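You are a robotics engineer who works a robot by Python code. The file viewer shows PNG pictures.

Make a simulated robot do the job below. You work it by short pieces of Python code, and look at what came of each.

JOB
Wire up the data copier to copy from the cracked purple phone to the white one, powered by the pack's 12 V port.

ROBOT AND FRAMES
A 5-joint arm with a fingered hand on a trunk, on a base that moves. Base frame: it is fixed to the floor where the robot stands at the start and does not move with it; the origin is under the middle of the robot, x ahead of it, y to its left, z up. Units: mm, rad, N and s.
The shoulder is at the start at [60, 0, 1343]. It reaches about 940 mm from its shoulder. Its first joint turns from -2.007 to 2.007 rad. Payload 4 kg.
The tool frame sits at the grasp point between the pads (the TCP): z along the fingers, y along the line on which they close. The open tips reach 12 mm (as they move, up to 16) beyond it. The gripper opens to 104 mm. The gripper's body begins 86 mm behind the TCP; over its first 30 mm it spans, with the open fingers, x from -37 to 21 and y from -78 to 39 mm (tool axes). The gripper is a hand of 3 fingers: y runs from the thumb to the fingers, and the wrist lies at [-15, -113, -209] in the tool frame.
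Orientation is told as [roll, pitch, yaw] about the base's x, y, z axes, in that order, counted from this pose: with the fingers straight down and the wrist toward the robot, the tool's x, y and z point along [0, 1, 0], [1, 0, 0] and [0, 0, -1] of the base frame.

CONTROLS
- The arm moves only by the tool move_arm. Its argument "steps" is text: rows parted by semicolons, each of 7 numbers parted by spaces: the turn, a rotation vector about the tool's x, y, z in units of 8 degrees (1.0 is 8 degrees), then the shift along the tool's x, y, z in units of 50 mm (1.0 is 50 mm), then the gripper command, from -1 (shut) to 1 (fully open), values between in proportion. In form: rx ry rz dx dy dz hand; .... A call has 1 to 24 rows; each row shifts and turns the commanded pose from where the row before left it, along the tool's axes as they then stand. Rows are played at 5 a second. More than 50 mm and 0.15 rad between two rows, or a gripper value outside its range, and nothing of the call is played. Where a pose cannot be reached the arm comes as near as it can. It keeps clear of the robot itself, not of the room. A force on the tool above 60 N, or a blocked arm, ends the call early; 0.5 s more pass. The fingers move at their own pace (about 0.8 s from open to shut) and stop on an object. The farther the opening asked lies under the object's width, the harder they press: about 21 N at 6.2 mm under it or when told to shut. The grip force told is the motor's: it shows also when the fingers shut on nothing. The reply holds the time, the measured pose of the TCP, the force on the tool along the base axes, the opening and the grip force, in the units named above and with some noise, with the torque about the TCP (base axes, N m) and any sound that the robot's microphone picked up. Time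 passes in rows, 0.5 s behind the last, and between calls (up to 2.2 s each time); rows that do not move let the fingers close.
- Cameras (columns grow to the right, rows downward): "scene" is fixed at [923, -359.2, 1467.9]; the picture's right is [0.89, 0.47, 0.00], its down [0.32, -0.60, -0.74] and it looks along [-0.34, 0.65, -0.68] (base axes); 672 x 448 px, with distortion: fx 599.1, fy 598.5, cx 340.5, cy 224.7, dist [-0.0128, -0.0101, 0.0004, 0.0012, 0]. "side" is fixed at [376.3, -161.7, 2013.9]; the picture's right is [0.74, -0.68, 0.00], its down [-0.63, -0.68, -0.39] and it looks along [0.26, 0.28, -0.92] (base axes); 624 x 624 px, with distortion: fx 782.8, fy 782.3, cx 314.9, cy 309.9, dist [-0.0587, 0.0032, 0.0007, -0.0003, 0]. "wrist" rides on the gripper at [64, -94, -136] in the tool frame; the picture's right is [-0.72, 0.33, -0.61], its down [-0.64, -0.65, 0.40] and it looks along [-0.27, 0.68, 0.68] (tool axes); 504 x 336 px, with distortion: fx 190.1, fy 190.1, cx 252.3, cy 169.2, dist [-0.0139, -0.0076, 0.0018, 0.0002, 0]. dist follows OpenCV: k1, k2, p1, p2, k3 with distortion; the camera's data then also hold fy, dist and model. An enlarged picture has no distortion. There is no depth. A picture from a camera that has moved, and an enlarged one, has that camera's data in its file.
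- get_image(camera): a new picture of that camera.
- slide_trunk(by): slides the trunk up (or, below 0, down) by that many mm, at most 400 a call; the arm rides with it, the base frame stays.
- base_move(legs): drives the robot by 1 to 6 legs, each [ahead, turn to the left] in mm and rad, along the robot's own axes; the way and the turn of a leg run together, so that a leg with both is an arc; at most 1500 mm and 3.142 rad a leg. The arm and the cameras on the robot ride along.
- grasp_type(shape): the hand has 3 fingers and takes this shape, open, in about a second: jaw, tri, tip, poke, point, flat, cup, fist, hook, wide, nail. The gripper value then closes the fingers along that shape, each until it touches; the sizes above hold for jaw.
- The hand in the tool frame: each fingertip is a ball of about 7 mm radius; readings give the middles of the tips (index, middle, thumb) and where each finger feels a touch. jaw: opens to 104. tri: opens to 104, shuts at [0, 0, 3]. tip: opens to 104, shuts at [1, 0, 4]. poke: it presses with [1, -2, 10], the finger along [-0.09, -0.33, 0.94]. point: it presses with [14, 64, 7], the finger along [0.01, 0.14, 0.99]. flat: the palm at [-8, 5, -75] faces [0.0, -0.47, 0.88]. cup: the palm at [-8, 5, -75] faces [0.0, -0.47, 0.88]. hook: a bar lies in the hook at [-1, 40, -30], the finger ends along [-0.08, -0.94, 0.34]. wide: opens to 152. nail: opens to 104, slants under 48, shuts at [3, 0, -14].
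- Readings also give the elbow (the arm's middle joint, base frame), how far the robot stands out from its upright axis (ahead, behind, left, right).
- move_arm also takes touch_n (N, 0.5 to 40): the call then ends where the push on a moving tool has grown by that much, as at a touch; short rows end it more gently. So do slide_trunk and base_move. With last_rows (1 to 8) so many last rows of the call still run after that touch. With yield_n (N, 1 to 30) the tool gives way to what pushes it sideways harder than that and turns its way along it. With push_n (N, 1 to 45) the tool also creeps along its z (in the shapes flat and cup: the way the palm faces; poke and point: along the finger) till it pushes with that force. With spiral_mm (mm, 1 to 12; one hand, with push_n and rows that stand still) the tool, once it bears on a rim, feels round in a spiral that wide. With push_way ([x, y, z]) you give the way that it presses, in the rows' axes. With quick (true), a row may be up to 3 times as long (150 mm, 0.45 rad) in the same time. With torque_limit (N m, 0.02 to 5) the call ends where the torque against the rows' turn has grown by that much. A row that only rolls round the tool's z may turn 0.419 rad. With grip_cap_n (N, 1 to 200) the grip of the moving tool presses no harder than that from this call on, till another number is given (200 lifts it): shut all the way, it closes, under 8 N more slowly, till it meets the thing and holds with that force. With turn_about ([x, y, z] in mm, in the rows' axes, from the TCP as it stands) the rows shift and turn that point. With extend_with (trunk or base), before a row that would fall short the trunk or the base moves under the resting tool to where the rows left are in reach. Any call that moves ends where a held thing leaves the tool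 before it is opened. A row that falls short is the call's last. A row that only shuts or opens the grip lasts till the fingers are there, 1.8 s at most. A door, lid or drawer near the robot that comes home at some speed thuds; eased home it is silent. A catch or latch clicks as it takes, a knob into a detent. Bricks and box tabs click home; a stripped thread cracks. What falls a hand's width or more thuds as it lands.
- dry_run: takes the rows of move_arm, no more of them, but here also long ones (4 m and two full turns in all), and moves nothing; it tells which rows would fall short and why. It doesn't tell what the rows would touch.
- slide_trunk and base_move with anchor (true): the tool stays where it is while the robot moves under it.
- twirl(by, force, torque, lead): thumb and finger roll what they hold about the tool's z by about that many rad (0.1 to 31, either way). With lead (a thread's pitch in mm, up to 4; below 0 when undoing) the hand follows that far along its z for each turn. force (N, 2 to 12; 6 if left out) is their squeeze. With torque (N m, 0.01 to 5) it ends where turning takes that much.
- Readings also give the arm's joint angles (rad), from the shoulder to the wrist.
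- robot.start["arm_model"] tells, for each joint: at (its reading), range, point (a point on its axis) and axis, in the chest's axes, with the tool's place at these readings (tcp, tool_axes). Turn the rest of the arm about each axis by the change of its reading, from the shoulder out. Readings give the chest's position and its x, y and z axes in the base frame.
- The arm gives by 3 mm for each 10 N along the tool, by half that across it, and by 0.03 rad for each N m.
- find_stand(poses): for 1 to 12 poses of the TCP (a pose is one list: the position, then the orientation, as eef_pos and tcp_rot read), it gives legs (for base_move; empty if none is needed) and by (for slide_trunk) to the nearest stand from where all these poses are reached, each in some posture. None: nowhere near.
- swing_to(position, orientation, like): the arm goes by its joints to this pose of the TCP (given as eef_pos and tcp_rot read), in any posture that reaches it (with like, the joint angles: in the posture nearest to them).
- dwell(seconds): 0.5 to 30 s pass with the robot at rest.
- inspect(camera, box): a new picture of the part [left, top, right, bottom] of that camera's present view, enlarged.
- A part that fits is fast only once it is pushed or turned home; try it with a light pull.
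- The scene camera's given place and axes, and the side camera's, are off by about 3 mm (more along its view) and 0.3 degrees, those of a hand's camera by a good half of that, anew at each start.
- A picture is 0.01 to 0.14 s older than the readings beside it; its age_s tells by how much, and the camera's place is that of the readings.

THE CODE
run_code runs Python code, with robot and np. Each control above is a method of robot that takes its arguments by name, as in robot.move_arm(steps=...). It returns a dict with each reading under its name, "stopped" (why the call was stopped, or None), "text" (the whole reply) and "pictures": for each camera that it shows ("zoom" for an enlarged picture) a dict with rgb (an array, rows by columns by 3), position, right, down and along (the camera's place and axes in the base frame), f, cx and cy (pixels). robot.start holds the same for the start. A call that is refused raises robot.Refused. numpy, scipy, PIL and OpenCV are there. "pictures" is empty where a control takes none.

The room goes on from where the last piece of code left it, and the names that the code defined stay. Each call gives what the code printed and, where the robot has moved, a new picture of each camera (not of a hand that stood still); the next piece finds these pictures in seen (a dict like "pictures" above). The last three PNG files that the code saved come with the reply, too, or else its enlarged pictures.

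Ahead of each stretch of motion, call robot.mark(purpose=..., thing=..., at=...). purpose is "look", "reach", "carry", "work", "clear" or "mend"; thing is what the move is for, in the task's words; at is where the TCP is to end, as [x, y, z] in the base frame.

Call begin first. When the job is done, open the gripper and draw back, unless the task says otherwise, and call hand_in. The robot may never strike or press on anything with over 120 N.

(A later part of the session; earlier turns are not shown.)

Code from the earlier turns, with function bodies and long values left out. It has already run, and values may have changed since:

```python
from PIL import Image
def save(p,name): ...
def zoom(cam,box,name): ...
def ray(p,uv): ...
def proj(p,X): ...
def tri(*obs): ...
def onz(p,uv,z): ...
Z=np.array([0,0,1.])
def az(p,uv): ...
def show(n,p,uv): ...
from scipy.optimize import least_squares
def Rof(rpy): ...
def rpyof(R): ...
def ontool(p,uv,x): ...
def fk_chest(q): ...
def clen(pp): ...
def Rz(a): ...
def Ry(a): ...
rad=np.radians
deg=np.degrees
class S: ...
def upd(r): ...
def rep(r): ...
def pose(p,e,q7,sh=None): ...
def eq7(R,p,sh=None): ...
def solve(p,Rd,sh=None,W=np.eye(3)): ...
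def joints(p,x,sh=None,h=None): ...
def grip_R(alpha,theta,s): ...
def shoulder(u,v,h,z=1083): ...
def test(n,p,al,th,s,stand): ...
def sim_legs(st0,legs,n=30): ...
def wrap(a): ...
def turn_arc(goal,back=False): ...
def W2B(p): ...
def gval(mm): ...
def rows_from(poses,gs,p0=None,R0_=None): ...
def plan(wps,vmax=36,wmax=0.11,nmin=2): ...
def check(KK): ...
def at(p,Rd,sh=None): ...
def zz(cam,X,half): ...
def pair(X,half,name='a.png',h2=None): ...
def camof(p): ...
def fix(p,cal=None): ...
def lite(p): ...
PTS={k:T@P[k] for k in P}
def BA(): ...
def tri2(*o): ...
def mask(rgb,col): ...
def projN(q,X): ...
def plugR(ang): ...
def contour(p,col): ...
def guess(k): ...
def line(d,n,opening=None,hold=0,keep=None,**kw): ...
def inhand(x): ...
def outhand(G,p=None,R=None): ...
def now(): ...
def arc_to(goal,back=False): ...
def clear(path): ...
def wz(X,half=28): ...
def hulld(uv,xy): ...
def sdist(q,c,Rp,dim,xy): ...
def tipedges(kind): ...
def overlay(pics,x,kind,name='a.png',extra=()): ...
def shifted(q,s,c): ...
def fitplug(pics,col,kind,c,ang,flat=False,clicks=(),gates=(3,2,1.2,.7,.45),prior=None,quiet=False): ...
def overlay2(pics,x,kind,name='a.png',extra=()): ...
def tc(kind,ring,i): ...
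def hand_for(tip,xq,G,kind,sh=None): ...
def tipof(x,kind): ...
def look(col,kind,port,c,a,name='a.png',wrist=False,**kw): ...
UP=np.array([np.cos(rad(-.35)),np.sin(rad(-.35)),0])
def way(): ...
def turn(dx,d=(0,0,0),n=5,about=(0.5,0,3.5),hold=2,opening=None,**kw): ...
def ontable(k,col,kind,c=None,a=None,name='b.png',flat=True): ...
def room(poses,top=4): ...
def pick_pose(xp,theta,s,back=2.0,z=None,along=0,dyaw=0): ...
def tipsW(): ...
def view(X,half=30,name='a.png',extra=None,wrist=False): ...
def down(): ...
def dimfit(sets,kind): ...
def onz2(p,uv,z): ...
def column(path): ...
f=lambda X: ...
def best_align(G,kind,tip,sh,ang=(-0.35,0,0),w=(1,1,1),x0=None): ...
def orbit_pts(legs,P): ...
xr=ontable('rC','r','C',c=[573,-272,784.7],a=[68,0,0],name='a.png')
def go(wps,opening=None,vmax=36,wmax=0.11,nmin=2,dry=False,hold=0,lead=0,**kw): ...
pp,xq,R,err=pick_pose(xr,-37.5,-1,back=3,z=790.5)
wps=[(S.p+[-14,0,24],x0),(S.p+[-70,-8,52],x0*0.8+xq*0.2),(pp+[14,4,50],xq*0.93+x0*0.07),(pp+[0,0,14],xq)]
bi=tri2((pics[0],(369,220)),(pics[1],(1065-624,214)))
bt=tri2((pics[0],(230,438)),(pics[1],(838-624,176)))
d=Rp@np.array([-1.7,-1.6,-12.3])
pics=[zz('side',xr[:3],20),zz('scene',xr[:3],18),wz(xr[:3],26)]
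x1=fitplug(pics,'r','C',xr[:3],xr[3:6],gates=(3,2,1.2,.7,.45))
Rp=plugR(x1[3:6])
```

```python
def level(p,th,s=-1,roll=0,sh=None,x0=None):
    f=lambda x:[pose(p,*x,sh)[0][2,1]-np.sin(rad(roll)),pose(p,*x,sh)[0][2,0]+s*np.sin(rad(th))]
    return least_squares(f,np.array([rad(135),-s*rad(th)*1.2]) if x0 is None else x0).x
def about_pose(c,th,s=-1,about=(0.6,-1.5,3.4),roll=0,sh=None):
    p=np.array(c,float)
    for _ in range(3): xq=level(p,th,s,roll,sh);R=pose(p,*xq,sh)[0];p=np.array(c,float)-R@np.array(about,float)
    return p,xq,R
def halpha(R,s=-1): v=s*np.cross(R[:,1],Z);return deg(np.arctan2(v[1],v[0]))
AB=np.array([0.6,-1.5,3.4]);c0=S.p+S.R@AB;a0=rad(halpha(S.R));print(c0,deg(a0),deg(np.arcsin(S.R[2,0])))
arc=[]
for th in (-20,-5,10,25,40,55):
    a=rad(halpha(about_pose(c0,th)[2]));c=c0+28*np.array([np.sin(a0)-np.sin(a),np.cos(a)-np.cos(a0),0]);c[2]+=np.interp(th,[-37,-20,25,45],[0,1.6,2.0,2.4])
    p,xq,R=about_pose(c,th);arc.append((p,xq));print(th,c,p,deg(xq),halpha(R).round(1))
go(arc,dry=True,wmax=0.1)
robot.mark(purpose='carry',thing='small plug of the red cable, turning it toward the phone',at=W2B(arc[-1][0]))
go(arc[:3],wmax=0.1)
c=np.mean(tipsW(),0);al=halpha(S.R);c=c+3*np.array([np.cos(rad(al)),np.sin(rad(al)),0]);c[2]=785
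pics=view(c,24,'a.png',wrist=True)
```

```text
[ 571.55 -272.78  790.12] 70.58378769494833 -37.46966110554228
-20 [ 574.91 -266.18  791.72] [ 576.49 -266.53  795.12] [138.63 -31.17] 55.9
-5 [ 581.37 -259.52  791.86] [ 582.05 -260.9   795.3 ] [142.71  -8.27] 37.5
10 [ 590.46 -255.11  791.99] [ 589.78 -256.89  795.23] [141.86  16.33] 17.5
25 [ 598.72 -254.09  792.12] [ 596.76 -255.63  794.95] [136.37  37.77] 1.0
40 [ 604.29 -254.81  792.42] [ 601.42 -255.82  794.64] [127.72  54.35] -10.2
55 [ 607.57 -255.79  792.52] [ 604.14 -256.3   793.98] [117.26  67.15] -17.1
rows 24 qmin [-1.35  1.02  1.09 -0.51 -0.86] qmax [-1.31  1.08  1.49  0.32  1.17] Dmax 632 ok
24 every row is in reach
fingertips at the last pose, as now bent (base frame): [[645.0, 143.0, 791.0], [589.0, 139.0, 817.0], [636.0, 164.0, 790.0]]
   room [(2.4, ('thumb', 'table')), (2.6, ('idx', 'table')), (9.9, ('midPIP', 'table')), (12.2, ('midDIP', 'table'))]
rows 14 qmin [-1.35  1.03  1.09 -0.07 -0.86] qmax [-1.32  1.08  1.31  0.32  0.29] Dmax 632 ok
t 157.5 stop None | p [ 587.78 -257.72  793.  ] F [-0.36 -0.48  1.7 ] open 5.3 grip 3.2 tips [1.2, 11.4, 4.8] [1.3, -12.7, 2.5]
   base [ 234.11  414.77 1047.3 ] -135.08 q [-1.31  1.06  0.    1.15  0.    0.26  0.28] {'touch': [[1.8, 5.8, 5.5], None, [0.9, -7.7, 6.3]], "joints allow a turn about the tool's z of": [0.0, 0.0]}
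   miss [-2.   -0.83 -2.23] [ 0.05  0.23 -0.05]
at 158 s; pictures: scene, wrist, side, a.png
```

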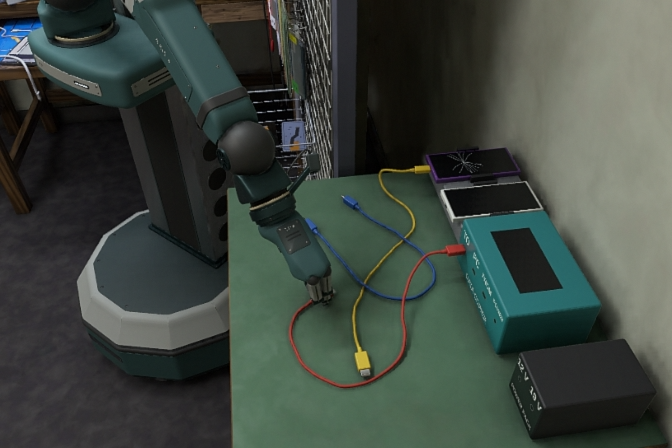

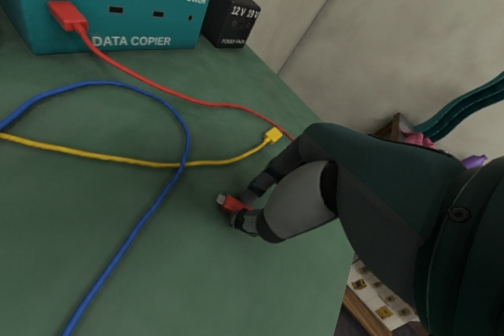

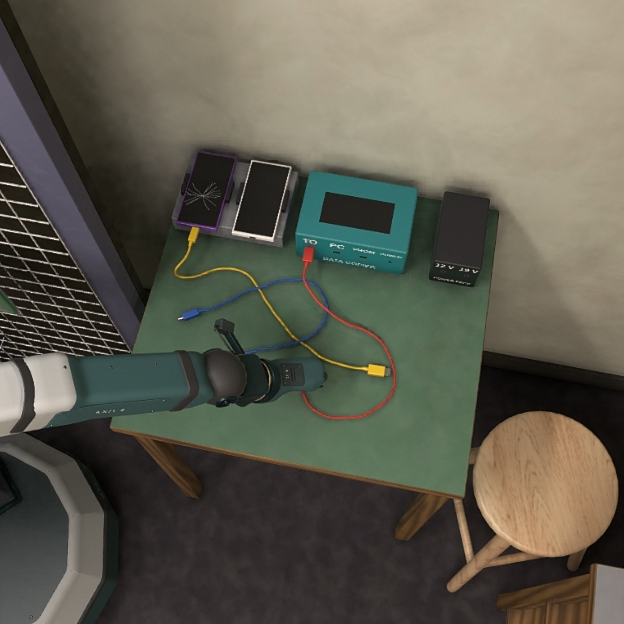

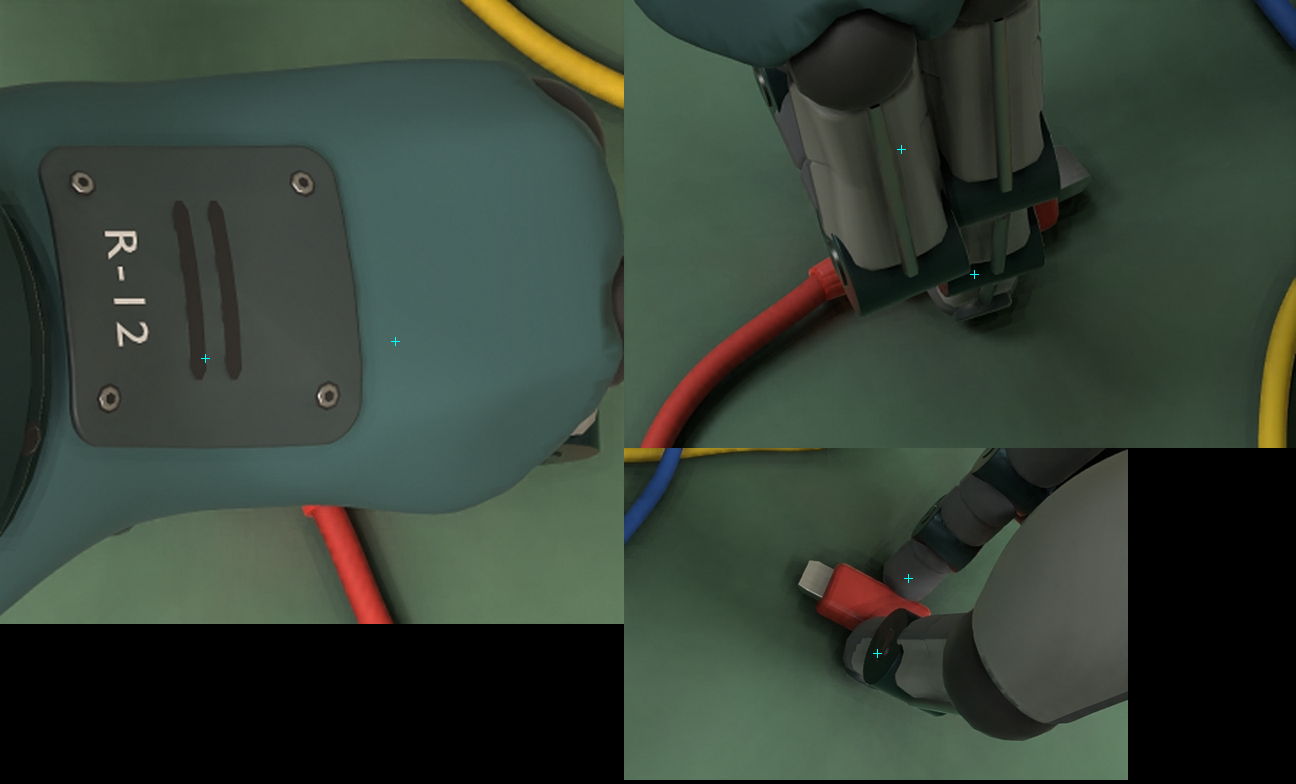

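```python
pics=[zz('scene',c,18),wz(c,26)]
for flat in (True,False):
    x1=fitplug(pics,'r','C',c,[al,0,0],flat=flat,gates=(3,2,1.2,.7,.45),prior=lambda x_:np.r_[(x_[2]-784)*2,(x_[6:8]-np.array([2,-1]))*.5])
    Rp=plugR(x1[3:6]);print(al,[Rp.T@(t-x1[:3]) for t in tipsW()],tipsW())
overlay2(pics,x1,'C','a.png')
```

```text
c [ 590.93 -255.13  784.  ] yaw/pitch/roll [21.31 -0.   -0.  ] wrist shift [ 0.22 -2.05] n [58, 136] rms 0.23
17.413304306807937 [array([ -2.65, -12.77,   4.45]), array([-1.31, 11.29,  6.78])] [array([ 593.1 , -267.99,  788.45]), array([ 585.61, -245.09,  790.78])]
c [ 591.47 -256.7   784.  ] yaw/pitch/roll [19.94 -4.58 -5.57] wrist shift [-0.54 -0.87] n [58, 136] rms 0.2
17.413304306807937 [array([ -2.67, -11.53,   3.15]), array([-2.09, 12.21,  7.86])] [array([ 593.1 , -267.99,  788.45]), array([ 585.61, -245.09,  790.78])]
at 158 s; pictures: a.png
```

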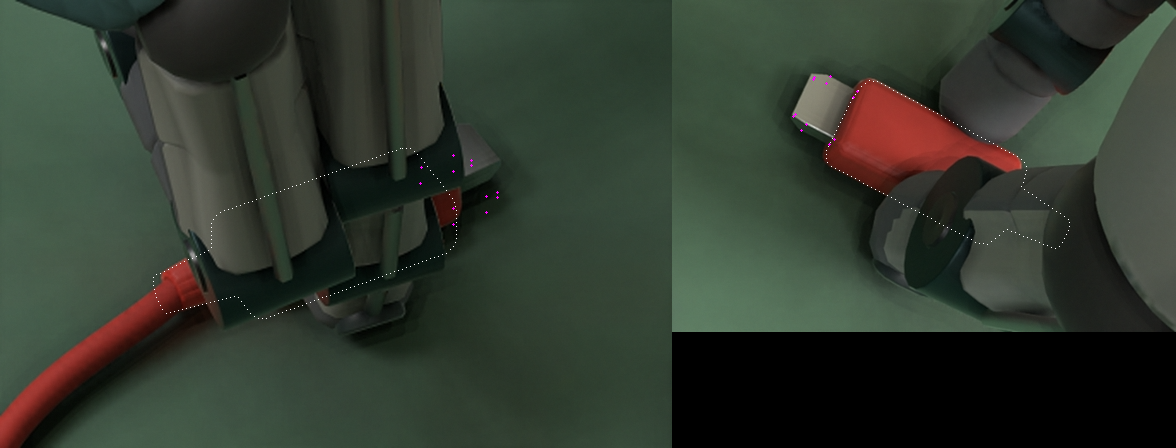

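```python
for p0 in (8,14):
    x1=fitplug(pics,'r','C',c+[0,0,2],[al+2,p0,0],gates=(2,1.2,.7,.45),prior=lambda x_:np.r_[(x_[6:8]-np.array([2,-1]))*.5],clicks=[(0,np.array([497,160]),[20.4,-3.3,0.7])])
    Rp=plugR(x1[3:6]);print(al,[Rp.T@(t-x1[:3]) for t in tipsW()])
overlay2(pics,x1,'C','a.png')
```

```text
c [ 592.18 -255.14  784.64] yaw/pitch/roll [ 22.15  -1.12 -17.87] wrist shift [ 0.78 -0.98] n [58, 134] rms 0.16
17.413304306807937 [array([ -4.07, -12.8 ,  -0.21]), array([-2.42,  9.35,  9.42])]
c [ 592.15 -255.07  785.77] yaw/pitch/roll [23.33  0.85 16.3 ] wrist shift [ 0.13 -0.88] n [66, 128] rms 0.19
17.413304306807937 [array([ -4.2 , -10.97,   6.07]), array([-1.98, 12.71,  1.54])]
at 158 s; pictures: a.png
```

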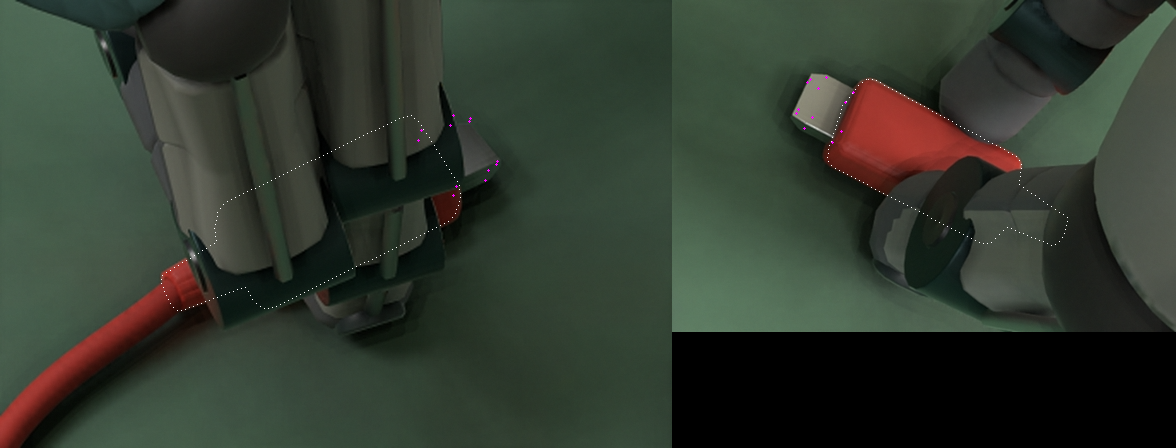

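```python
ims=[]
for ro in (-10,0,8):
    x1=fitplug(pics,'r','C',[592,-255,785.3],[22,1,ro],gates=(2,1.2,.7,.45),prior=lambda x_:np.r_[(x_[6:8]-np.array([1,-1]))*.5,(x_[5]-ro)*10],clicks=[(0,np.array([498,160]),[20.4,-3.3,0.7])])
    Rp=plugR(x1[3:6]);print(al,[Rp.T@(t-x1[:3]) for t in tipsW()])
    overlay2(pics,x1,'C','a.png');im=np.array(Image.open('a.png'));ims.append(np.hstack([im[60:340,130:540],im[40:320,760:1100]]))
Image.fromarray(np.vstack(ims)).resize((1125,1260),Image.LANCZOS).save('a.png')
```

```text
c [ 592.24 -254.99  784.75] yaw/pitch/roll [ 22.21  -0.25 -10.  ] wrist shift [ 0.92 -0.96] n [57, 133] rms 0.16
17.413304306807937 [array([ -4.14, -12.81,   1.48]), array([-2.42, 10.45,  7.96])]
c [ 592.21 -254.8   784.93] yaw/pitch/roll [22.32  0.65 -0.  ] wrist shift [ 0.98 -0.91] n [62, 131] rms 0.19
17.413304306807937 [array([ -4.14, -12.54,   3.57]), array([-2.35, 11.49,  5.88])]
c [ 592.21 -254.76  785.19] yaw/pitch/roll [22.49  1.11  8.  ] wrist shift [ 0.93 -0.88] n [65, 130] rms 0.19
17.413304306807937 [array([ -4.17, -11.97,   5.06]), array([-2.29, 12.14,  3.99])]
at 158 s; pictures: a.png
```

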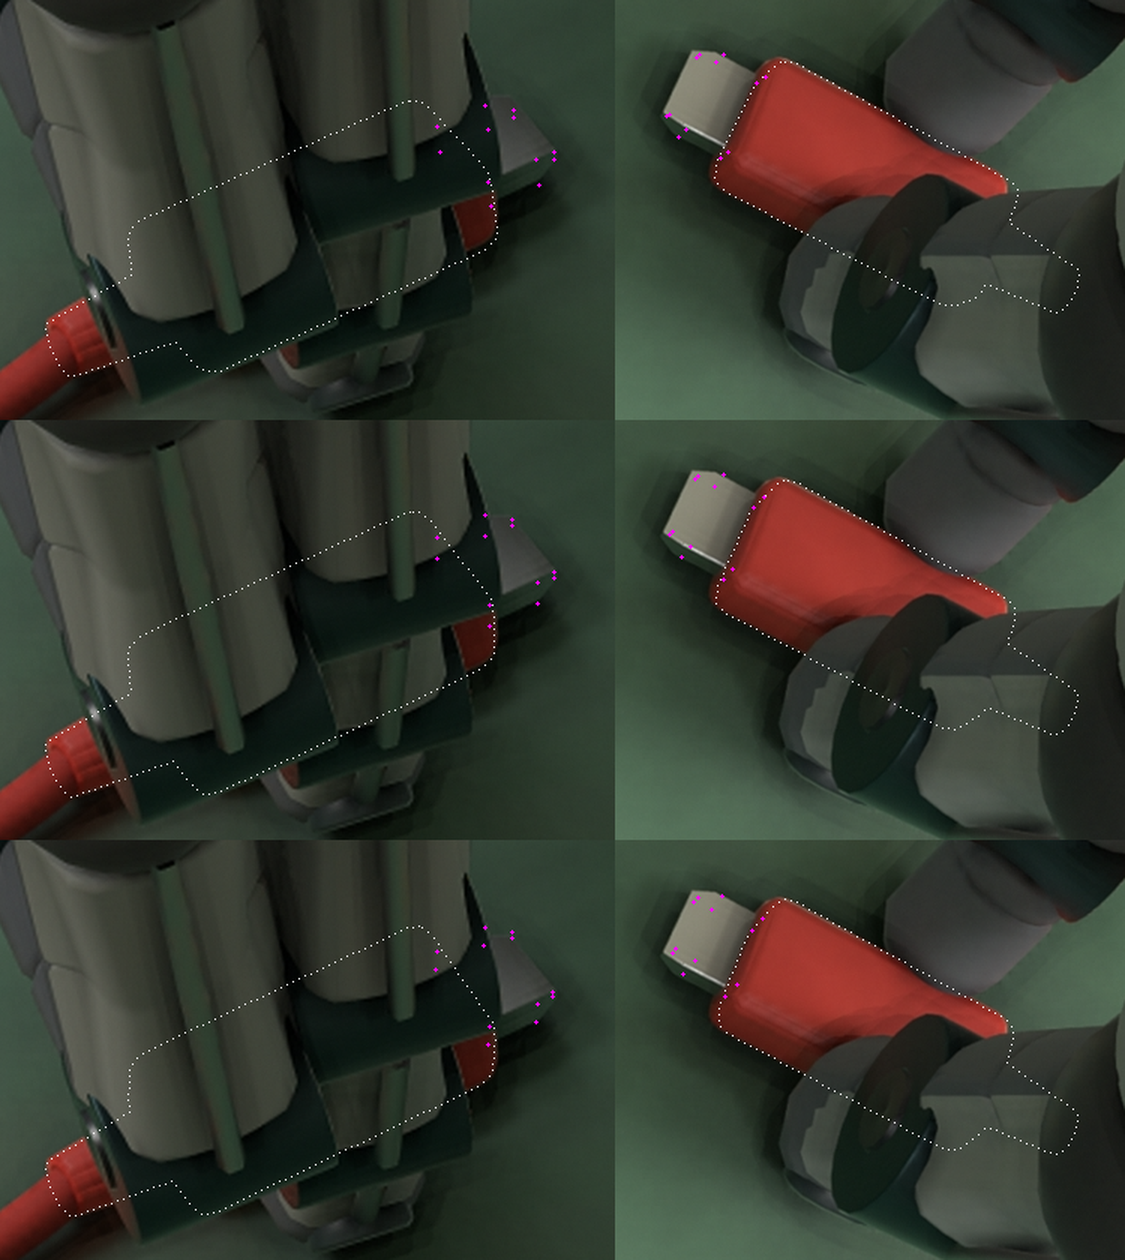

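```python
cs=S.p+S.R@AB;a1=rad(halpha(S.R));arc=[]
for th,ro in ((25,3),(40,2.5),(55,2)):
    a=rad(halpha(about_pose(cs,th,roll=ro)[2]));c=cs+28*np.array([np.sin(a1)-np.sin(a),np.cos(a)-np.cos(a1),0]);c[2]+=np.interp(th,[10,25,55],[0,-.5,-.2])
    p,xq,R=about_pose(c,th,roll=ro);arc.append((p,xq));print(th,c,p,deg(xq),halpha(R).round(1))
Rm=about_pose(cs,28)[2]
go(arc,wmax=0.1,hold=1,push_n=3,push_way=[float(t) for t in Rm.T@(-Z)])
c=np.mean(tipsW(),0);al=halpha(S.R);c=c+3*np.array([np.cos(rad(al)),np.sin(rad(al)),0]);c[2]=784.5
pics=[zz('side',c,20),zz('scene',c,18),wz(c,26)]
x1=fitplug(pics,'r','C',c,[al+4,0,0],gates=(3,2,1.2,.7,.45));overlay2(pics,x1,'C','a.png')
Rp=plugR(x1[3:6]);print(al,[Rp.T@(t-x1[:3]) for t in tipsW()],tipsW())
```

```text
25 [ 596.01 -254.66  789.25] [ 594.08 -256.09  792.16] [133.72  35.78] 2.2
40 [ 601.75 -255.08  789.4 ] [ 598.91 -256.05  791.68] [125.77  52.4 ] -9.2
55 [ 605.3  -255.96  789.55] [ 601.89 -256.46  791.06] [115.86  65.55] -16.5
rows 12 qmin [-1.32  1.02  1.16 -0.55  0.32] qmax [-1.31  1.08  1.5   0.24  1.14] Dmax 621 ok
t 160.4 stop None | p [ 599.71 -256.2   794.4 ] F [ 0.22 -0.04  3.1 ] open 5.4 grip 5.6 tips [2.5, 5.4, 3.1] [2.2, -6.8, 2.5]
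   base [ 234.01  414.97 1047.3 ] -135.08 q [-1.31  1.07  0.    1.51  0.   -0.56  1.15] {'touch': [None, None, [-1.3, -5.2, 5.2]], "joints allow a turn about the tool's z of": [0.0, 0.0]}
   miss [-2.17  0.26  3.34] [ 0.12  0.01 -0.25]
c [ 607.84 -256.19  784.05] yaw/pitch/roll [ -6.29  -0.05 -12.5 ] wrist shift [ 0.68 -1.  ] n [192, 225, 60] rms 0.18
-16.73498028298913 [array([-5.16, -9.09,  9.04]), array([-3.6 ,  2.8 , 11.37])] [array([ 601.97, -262.5 ,  794.85]), array([ 604.84, -250.63,  794.54])]
at 160 s; pictures: scene, wrist, side, a.png
```

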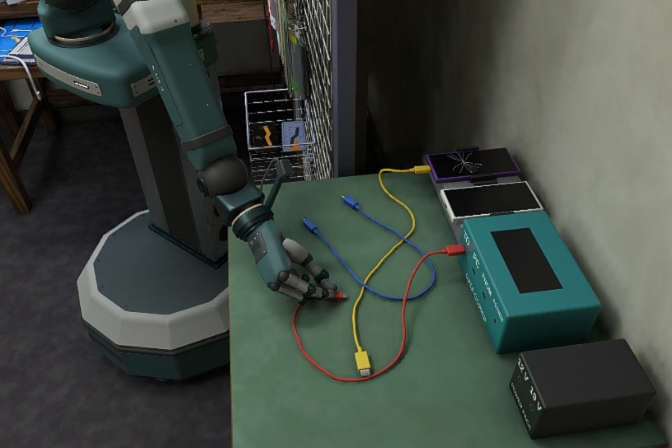

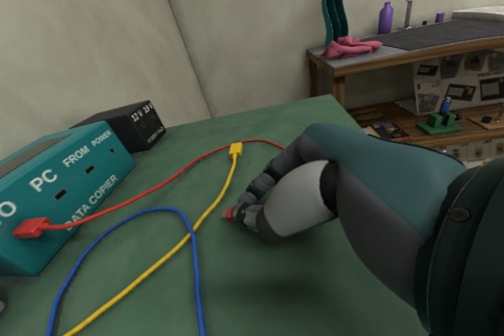

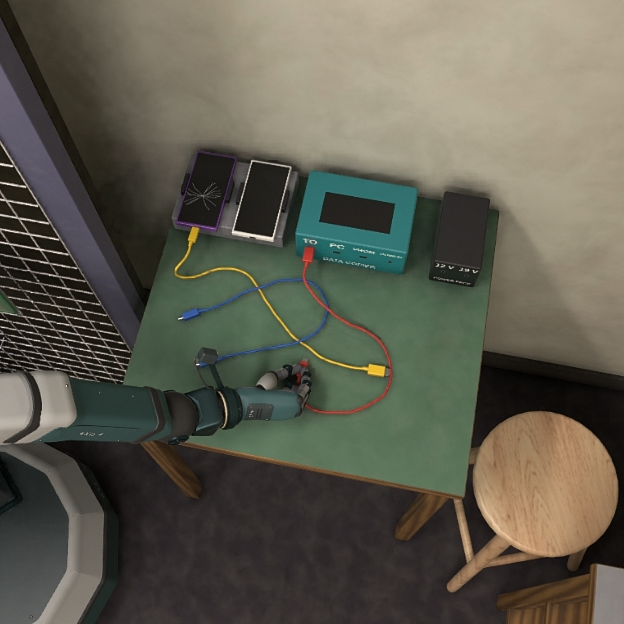

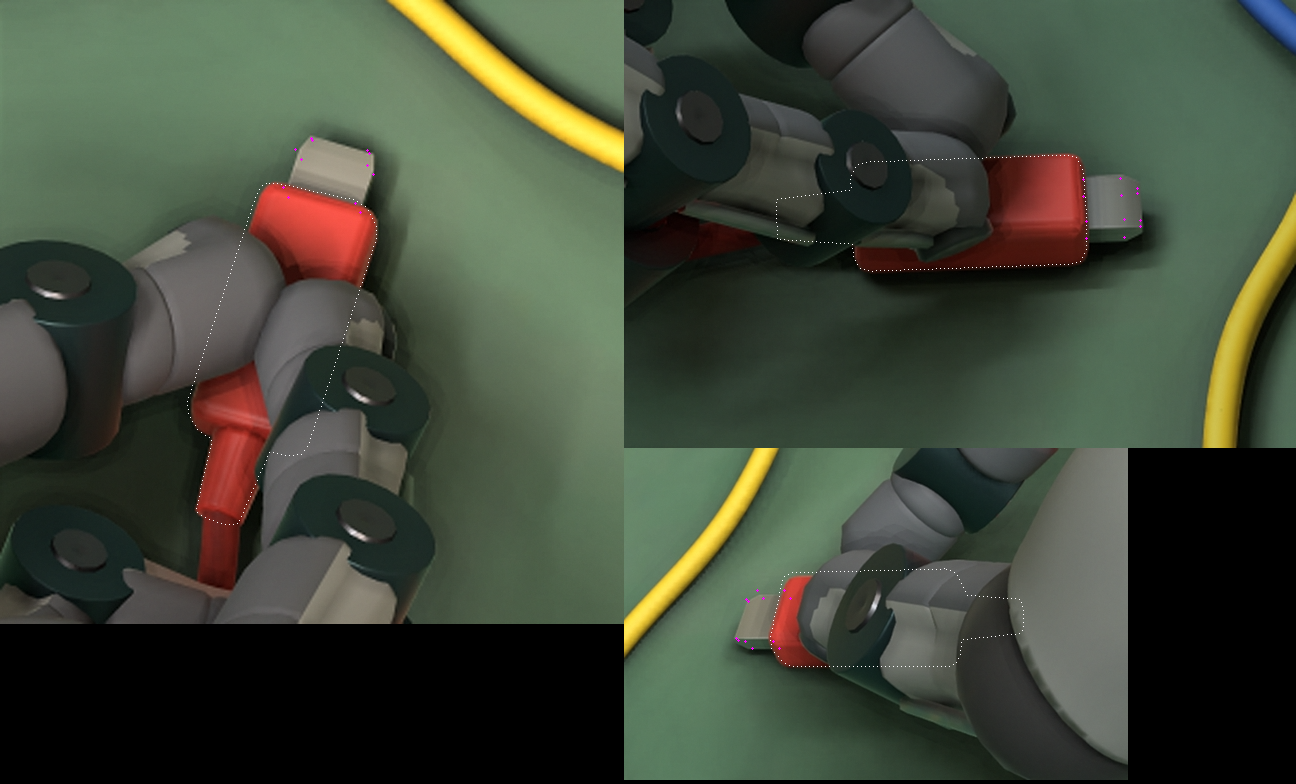

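```python
robot.mark(purpose='mend',thing='small plug of the red cable, new grip',at=W2B(S.p+[3,0,-3]))
cs=S.p+S.R@AB;cs=cs+np.array([3,1,1.0]);p,xq,R=about_pose(cs,45,roll=0)
go([(p,xq)],opening=23,lead=1,hold=1)
c=x1[:3].copy();al=halpha(S.R)
pics=[zz('side',c,20),zz('scene',c,18),wz(c,26)]
x1=fitplug(pics,'r','C',c,[-2,0,0],flat=True,gates=(4,3,2,1.2,.7,.45));overlay2(pics,x1,'C','a.png')
Rp=plugR(x1[3:6]);print(al,[Rp.T@(t-x1[:3]) for t in tipsW()],tipsW())
```

```text
rows 4 qmin [-1.32  1.03  1.44 -0.51  1.03] qmax [-1.31  1.06  1.5  -0.31  1.13] Dmax 570 ok
t 161.9 stop None | p [ 604.39 -256.42  794.  ] F [-0.58 -0.44  0.4 ] open 22.0 grip 0.2 tips [-0.2, 19.7, 3.4] [-0.1, -19.8, 3.3]
   base [ 234.19  414.72 1047.3 ] -135.08 q [-1.32  1.03  0.    1.45  0.   -0.32  1.02] {'touch': [None, None, [-0.2, -15.5, 8.9]], "joints allow a turn about the tool's z of": [0.0, 0.0]}
   miss [ 1.36 -0.87 -1.87] [-0.33  0.1   0.07]
c [ 610.06 -250.71  783.81] yaw/pitch/roll [23.13 -0.   -0.  ] wrist shift [ 1.49 -1.47] n [342, 197, 184] rms 0.17
-12.781571496586455 [array([-17.18, -20.31,   7.76]), array([ 5.98, 11.68,  7.67])] [array([ 602.24, -276.14,  791.57]), array([ 610.98, -237.62,  791.48])]
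at 162 s; pictures: scene, wrist, side, a.png
```

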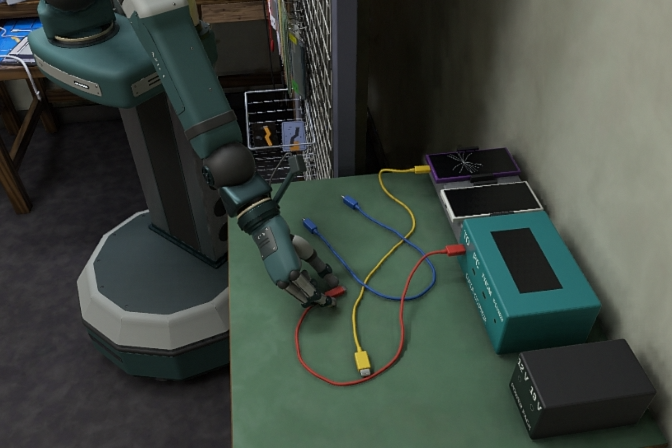

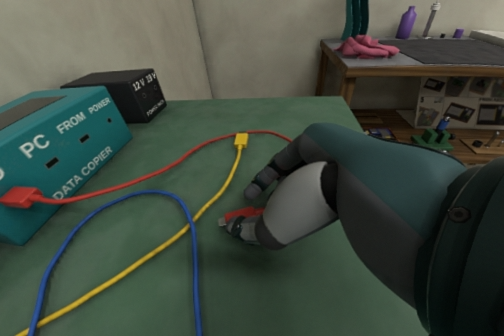

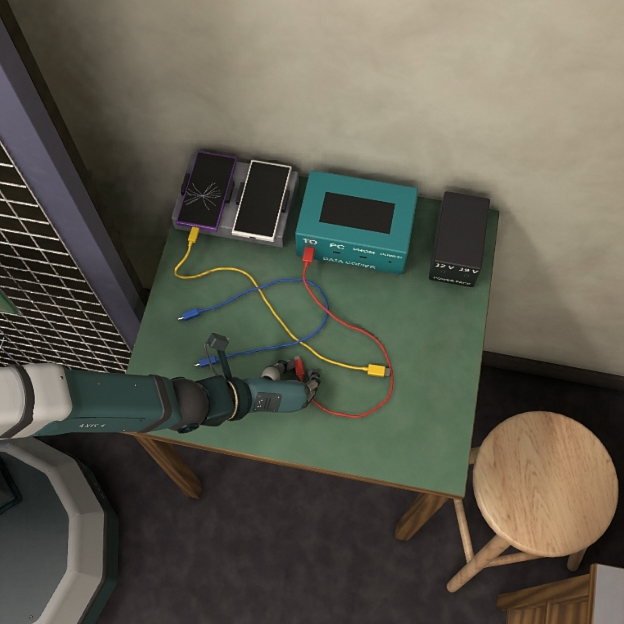

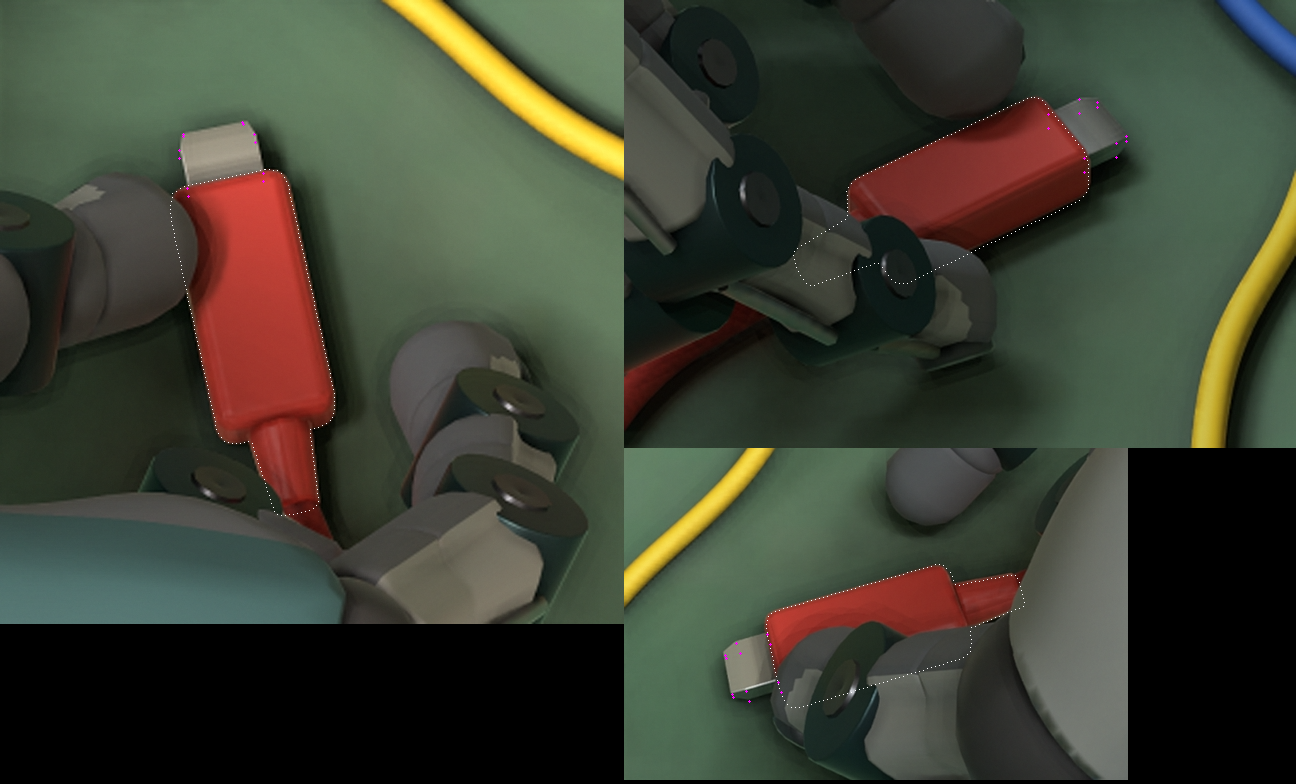

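```python
p,xq,R=about_pose([608.5,-249,791.8],2,roll=0,about=(0,0,3.4));print(p,halpha(R))
go([(p,xq)],wmax=0.13,hold=1)
c=x1[:3].copy();al=halpha(S.R)
pics=[zz('side',c,20),zz('scene',c,18),wz(c,26)]
x1=fitplug(pics,'r','C',c+[-1,2,0],[30,0,0],flat=True,gates=(4,3,2,1.2,.7,.45));overlay2(pics,x1,'C','a.png')
Rp=plugR(x1[3:6]);print(al,[Rp.T@(t-x1[:3]) for t in tipsW()],tipsW())
```

```text
[ 608.4  -249.06  795.2 ] 29.881589704835054
rows 10 qmin [-1.35  1.03  1.07 -0.28  0.06] qmax [-1.32  1.09  1.43  0.33  0.98] Dmax 635 ok
t 164.3 stop None | p [ 606.98 -248.01  796.2 ] F [-0.06  0.42  0.6 ] open 22.2 grip 0.0 tips [0.2, 17.8, 3.8] [-0.2, -18.9, 3.5]
   base [ 234.33  414.74 1047.3 ] -135.08 q [-1.35  1.08  0.    1.08  0.    0.33  0.06] {"joints allow a turn about the tool's z of": [0.0, 0.0]}
   miss [-1.42  1.04  1.  ] [0.17 0.16 0.02]
c [ 610.14 -250.8   783.9 ] yaw/pitch/roll [22.25 -0.   -0.  ] wrist shift [ 2.38 -0.73] n [206, 155, 117] rms 0.18
29.90378424065988 [array([  0.83, -13.81,   8.44]), array([-4.47, 22.51,  8.87])] [array([ 616.13, -263.27,  792.34]), array([ 597.48, -231.66,  792.77])]
at 164 s; pictures: scene, wrist, side, a.png
```

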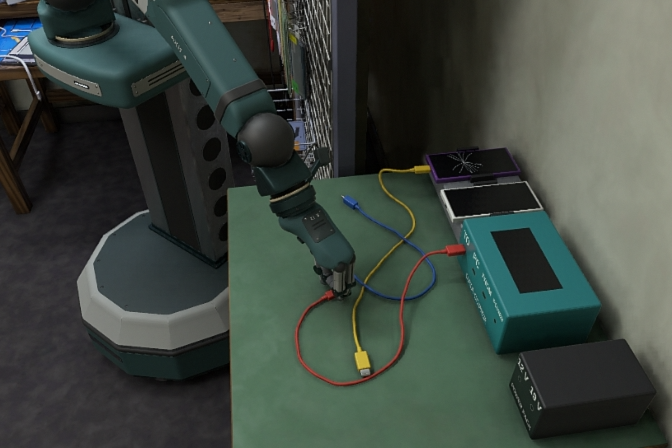

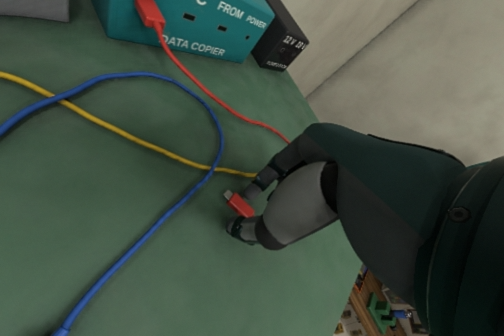

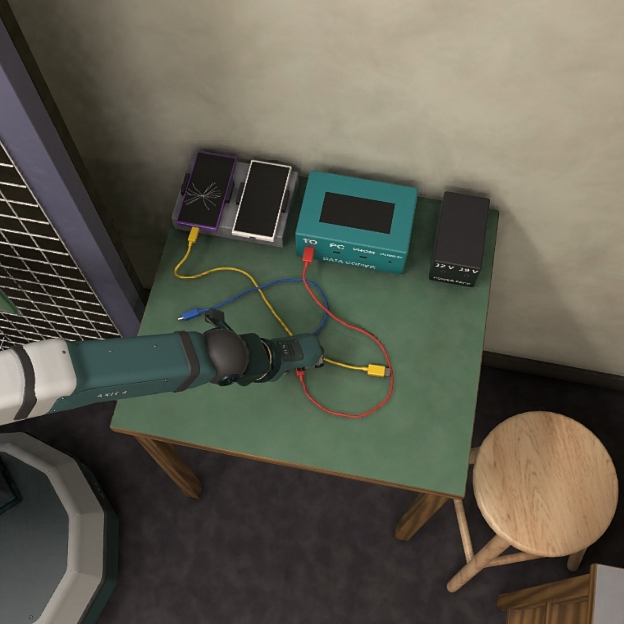

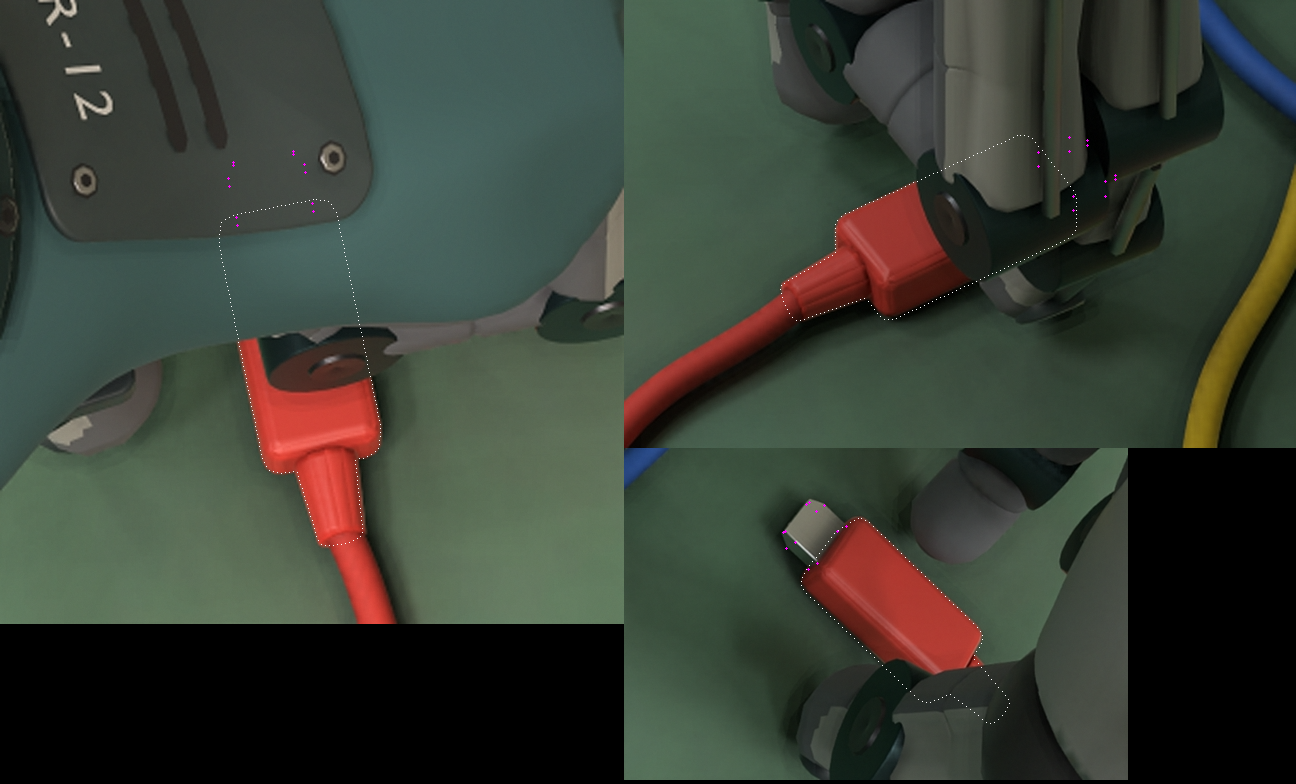

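```python
mid=np.array([607.6,-247.7]);cs=S.p+S.R@np.array([0,-0.5,3.5]);cs[:2]+=np.array([608.6,-252.3])-mid;cs[2]=789.3
p,xq,R=about_pose(cs,8.5,roll=2,about=(0,-0.5,3.5));print(p,halpha(R))
robot.mark(purpose='reach',thing='small plug of the red cable',at=W2B(p))
go([(p,xq)],hold=3,push_n=2.5,push_way=[0,0,1])
print(tipsW())
line((0,0,0),1,opening=0,hold=7,push_n=3,push_way=down(),grip_cap_n=2.5)
c=x1[:3].copy();al=halpha(S.R)
pics=[zz('side',c,20),zz('scene',c,18),wz(c,26)]
x1=fitplug(pics,'r','C',c,[22,0,0],gates=(3,2,1.2,.7,.45));overlay2(pics,x1,'C','a.png')
Rp=plugR(x1[3:6]);print(al,[Rp.T@(t-x1[:3]) for t in tipsW()],tipsW())
im=seen['side']
print('yellow',[onz2(im,uv,782)[:2].round() for uv in [(281,320),(290,332),(299.6,341.4),(310.4,348.4),(322,357),(333.6,362)]])
print('blue',[onz2(im,uv,782)[:2].round() for uv in [(130+a/3.4375,200+b/3.4375) for a,b in [(315,543),(400,522),(470,510),(540,497),(583,486),(640,455),(672,410)]]])
```

```text
[ 607.48 -252.65  792.78] 21.244972734939438
rows 4 qmin [-1.35  1.08  1.09  0.24  0.09] qmax [-1.34  1.08  1.13  0.32  0.23] Dmax 633 ok
t 166.1 stop None | p [ 606.58 -251.94  792.7 ] F [-0.63  0.83  2.2 ] open 21.3 grip 0.2 tips [0.2, 17.8, 3.8] [-0.4, -19.9, 3.2]
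   base [ 234.07  415.05 1047.3 ] -135.08 q [-1.34  1.07  0.    1.14  0.    0.23  0.24] {'mean force': [-1.55, 0.17, 3.71], 'touch': [None, None, [-6.5, -21.3, 12.2]], "joints allow a turn about the tool's z of": [0.0, 0.0]}
   miss [-0.91  0.71 -0.08] [ 0.15 -0.1  -0.16]
[array([ 613.74, -268.38,  789.56]), array([ 599.54, -233.45,  788.82])]
t 168.5 stop None | p [ 608.02 -253.01  792.5 ] F [0.29 1.4  3.1 ] open 7.5 grip 2.5 tips [1.7, 9.1, 4.2] [0.1, -14.8, 3.4]
   base [ 234.07  415.05 1047.3 ] -135.08 q [-1.34  1.07  0.    1.14  0.    0.23  0.23] {'mean force': [-0.39, 0.66, 2.67], 'touch': [[0.3, 4.6, 4.8], None, [-1.9, -13.7, 6.5]], "joints allow a turn about the tool's z of": [0.0, 0.0]}
   went [ 1.45 -1.07 -0.2 ]
c [ 609.25 -248.64  783.91] yaw/pitch/roll [24.45 -0.67 15.87] wrist shift [ 1.36 -1.98] n [76, 85, 129] rms 0.16
21.0802341956452 [array([ -1.23, -10.96,   8.3 ]), array([-1.52, 12.02,  1.5 ])] [array([ 613.49, -260.79,  788.91]), array([ 603.31, -239.09,  788.65])]
yellow [array([ 689., -204.]), array([ 670., -223.]), array([ 656., -242.]), array([ 648., -262.]), array([ 636., -284.]), array([ 631., -305.])]
blue [array([ 603., -120.]), array([ 621., -158.]), array([ 634., -191.]), array([ 647., -223.]), array([ 656., -242.]), array([ 678., -267.]), array([ 704., -278.])]
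at 169 s; pictures: scene, wrist, side, a.png
```

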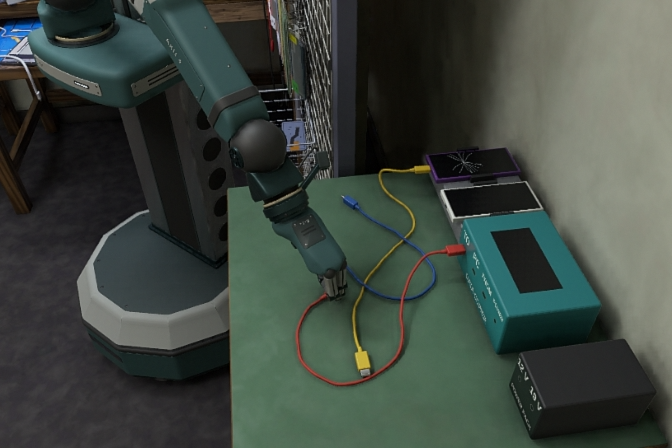

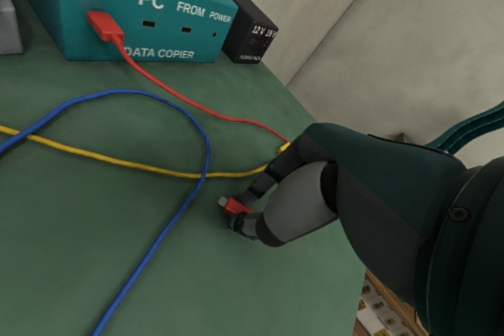

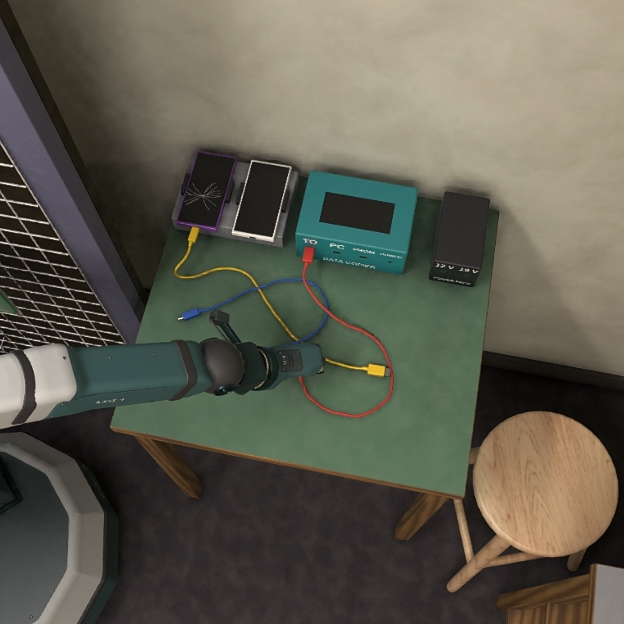

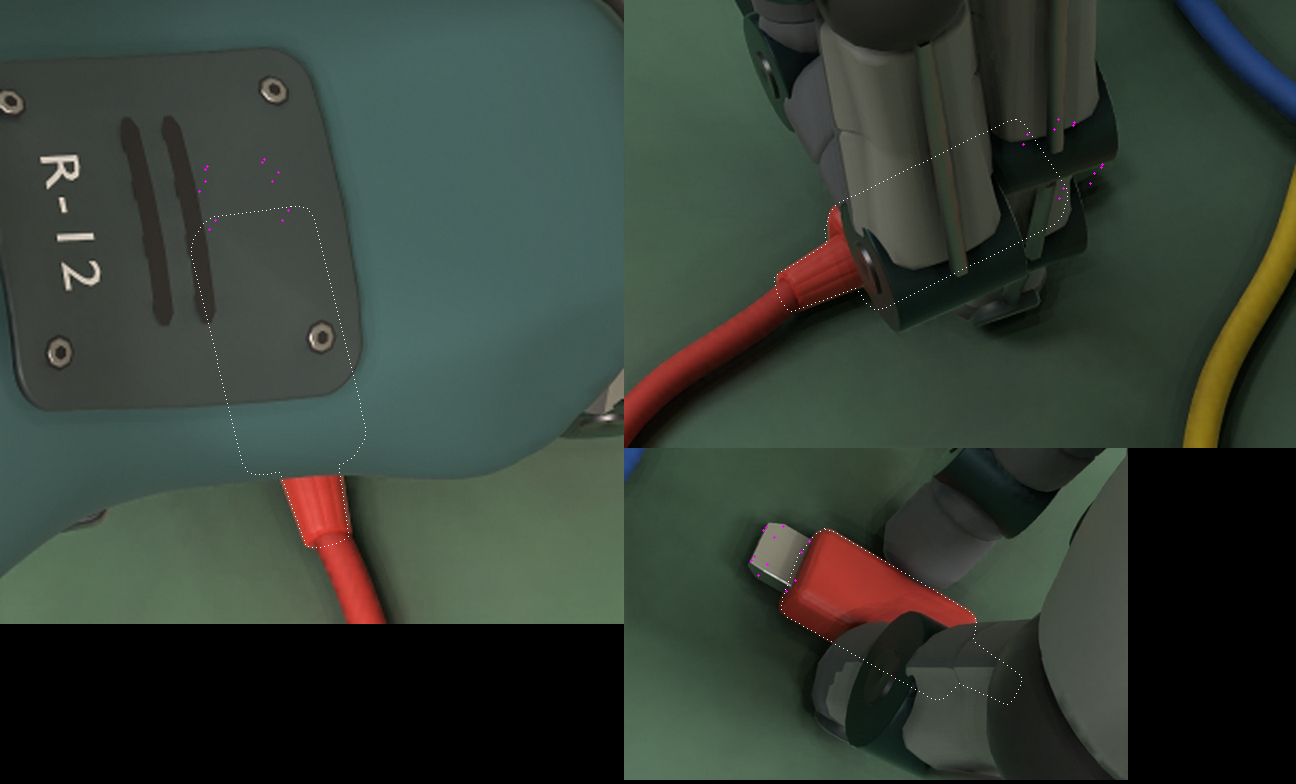

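```python
x1[5]=3;G=inhand(x1);cs=S.p+S.R@AB
tgt=cs+np.array([34.9,59.5,7.0]);p1,xq1,R1=about_pose(tgt,9.5,roll=2)
x0=np.array(eq7(S.R,S.p))
robot.mark(purpose='mend',thing='small plug of the red cable, onto the blue cord for a deeper grip',at=W2B(p1))
go([(S.p+[0,0,7],x0),(S.p+(p1-S.p)*[.5,.5,0]+[0,0,10],(x0+xq1)/2),(p1,xq1)],vmax=14,hold=1)
c,a=outhand(G);print(c,a)
pics=[zz('side',c,20),zz('scene',c,18),wz(c,26)]
x1=fitplug(pics,'r','C',c,a,gates=(3,2,1.2,.7,.45),prior=lambda x_:[(x_[5]-3)*.3]);overlay2(pics,x1,'C','a.png')
Rp=plugR(x1[3:6]);print([Rp.T@(t-x1[:3]) for t in tipsW()],tipsW())
```

```text
rows 7 qmin [-1.43  0.99  1.13  0.16  0.24] qmax [-1.34  1.07  1.3   0.25  0.26] Dmax 626 ok
t 170.3 stop None | p [ 642.14 -192.19  796.8 ] F [-0.15  0.98  0.3 ] open 7.5 grip 2.7 tips [1.7, 9.1, 4.2] [-1.1, -15.5, 3.2]
   base [ 234.19  414.72 1047.3 ] -135.08 q [-1.43  0.98  0.    1.32  0.    0.14  0.26] {'touch': [[0.1, 4.1, 4.8], None, [0.1, -9.3, 3.2]], "joints allow a turn about the tool's z of": [0.0, 0.0]}
   miss [-0.84  1.37 -2.68] [-0.13 -0.13 -0.04]
[ 643.24 -187.72  788.24] [np.float64(28.208039874767945), np.float64(0.35026630695070093), np.float64(2.7103630673114694)]
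c [ 644.07 -188.02  788.93] yaw/pitch/roll [ 31.91   0.56 -10.59] wrist shift [ 2.21 -1.04] n [110, 111, 138] rms 0.28
[array([ -2.58, -12.59,   2.11]), array([-2.45, 11.84,  6.25])] [array([ 648.17, -199.58,  793.29]), array([ 635.19, -178.48,  792.88])]
at 170 s; pictures: scene, wrist, side, a.png
```

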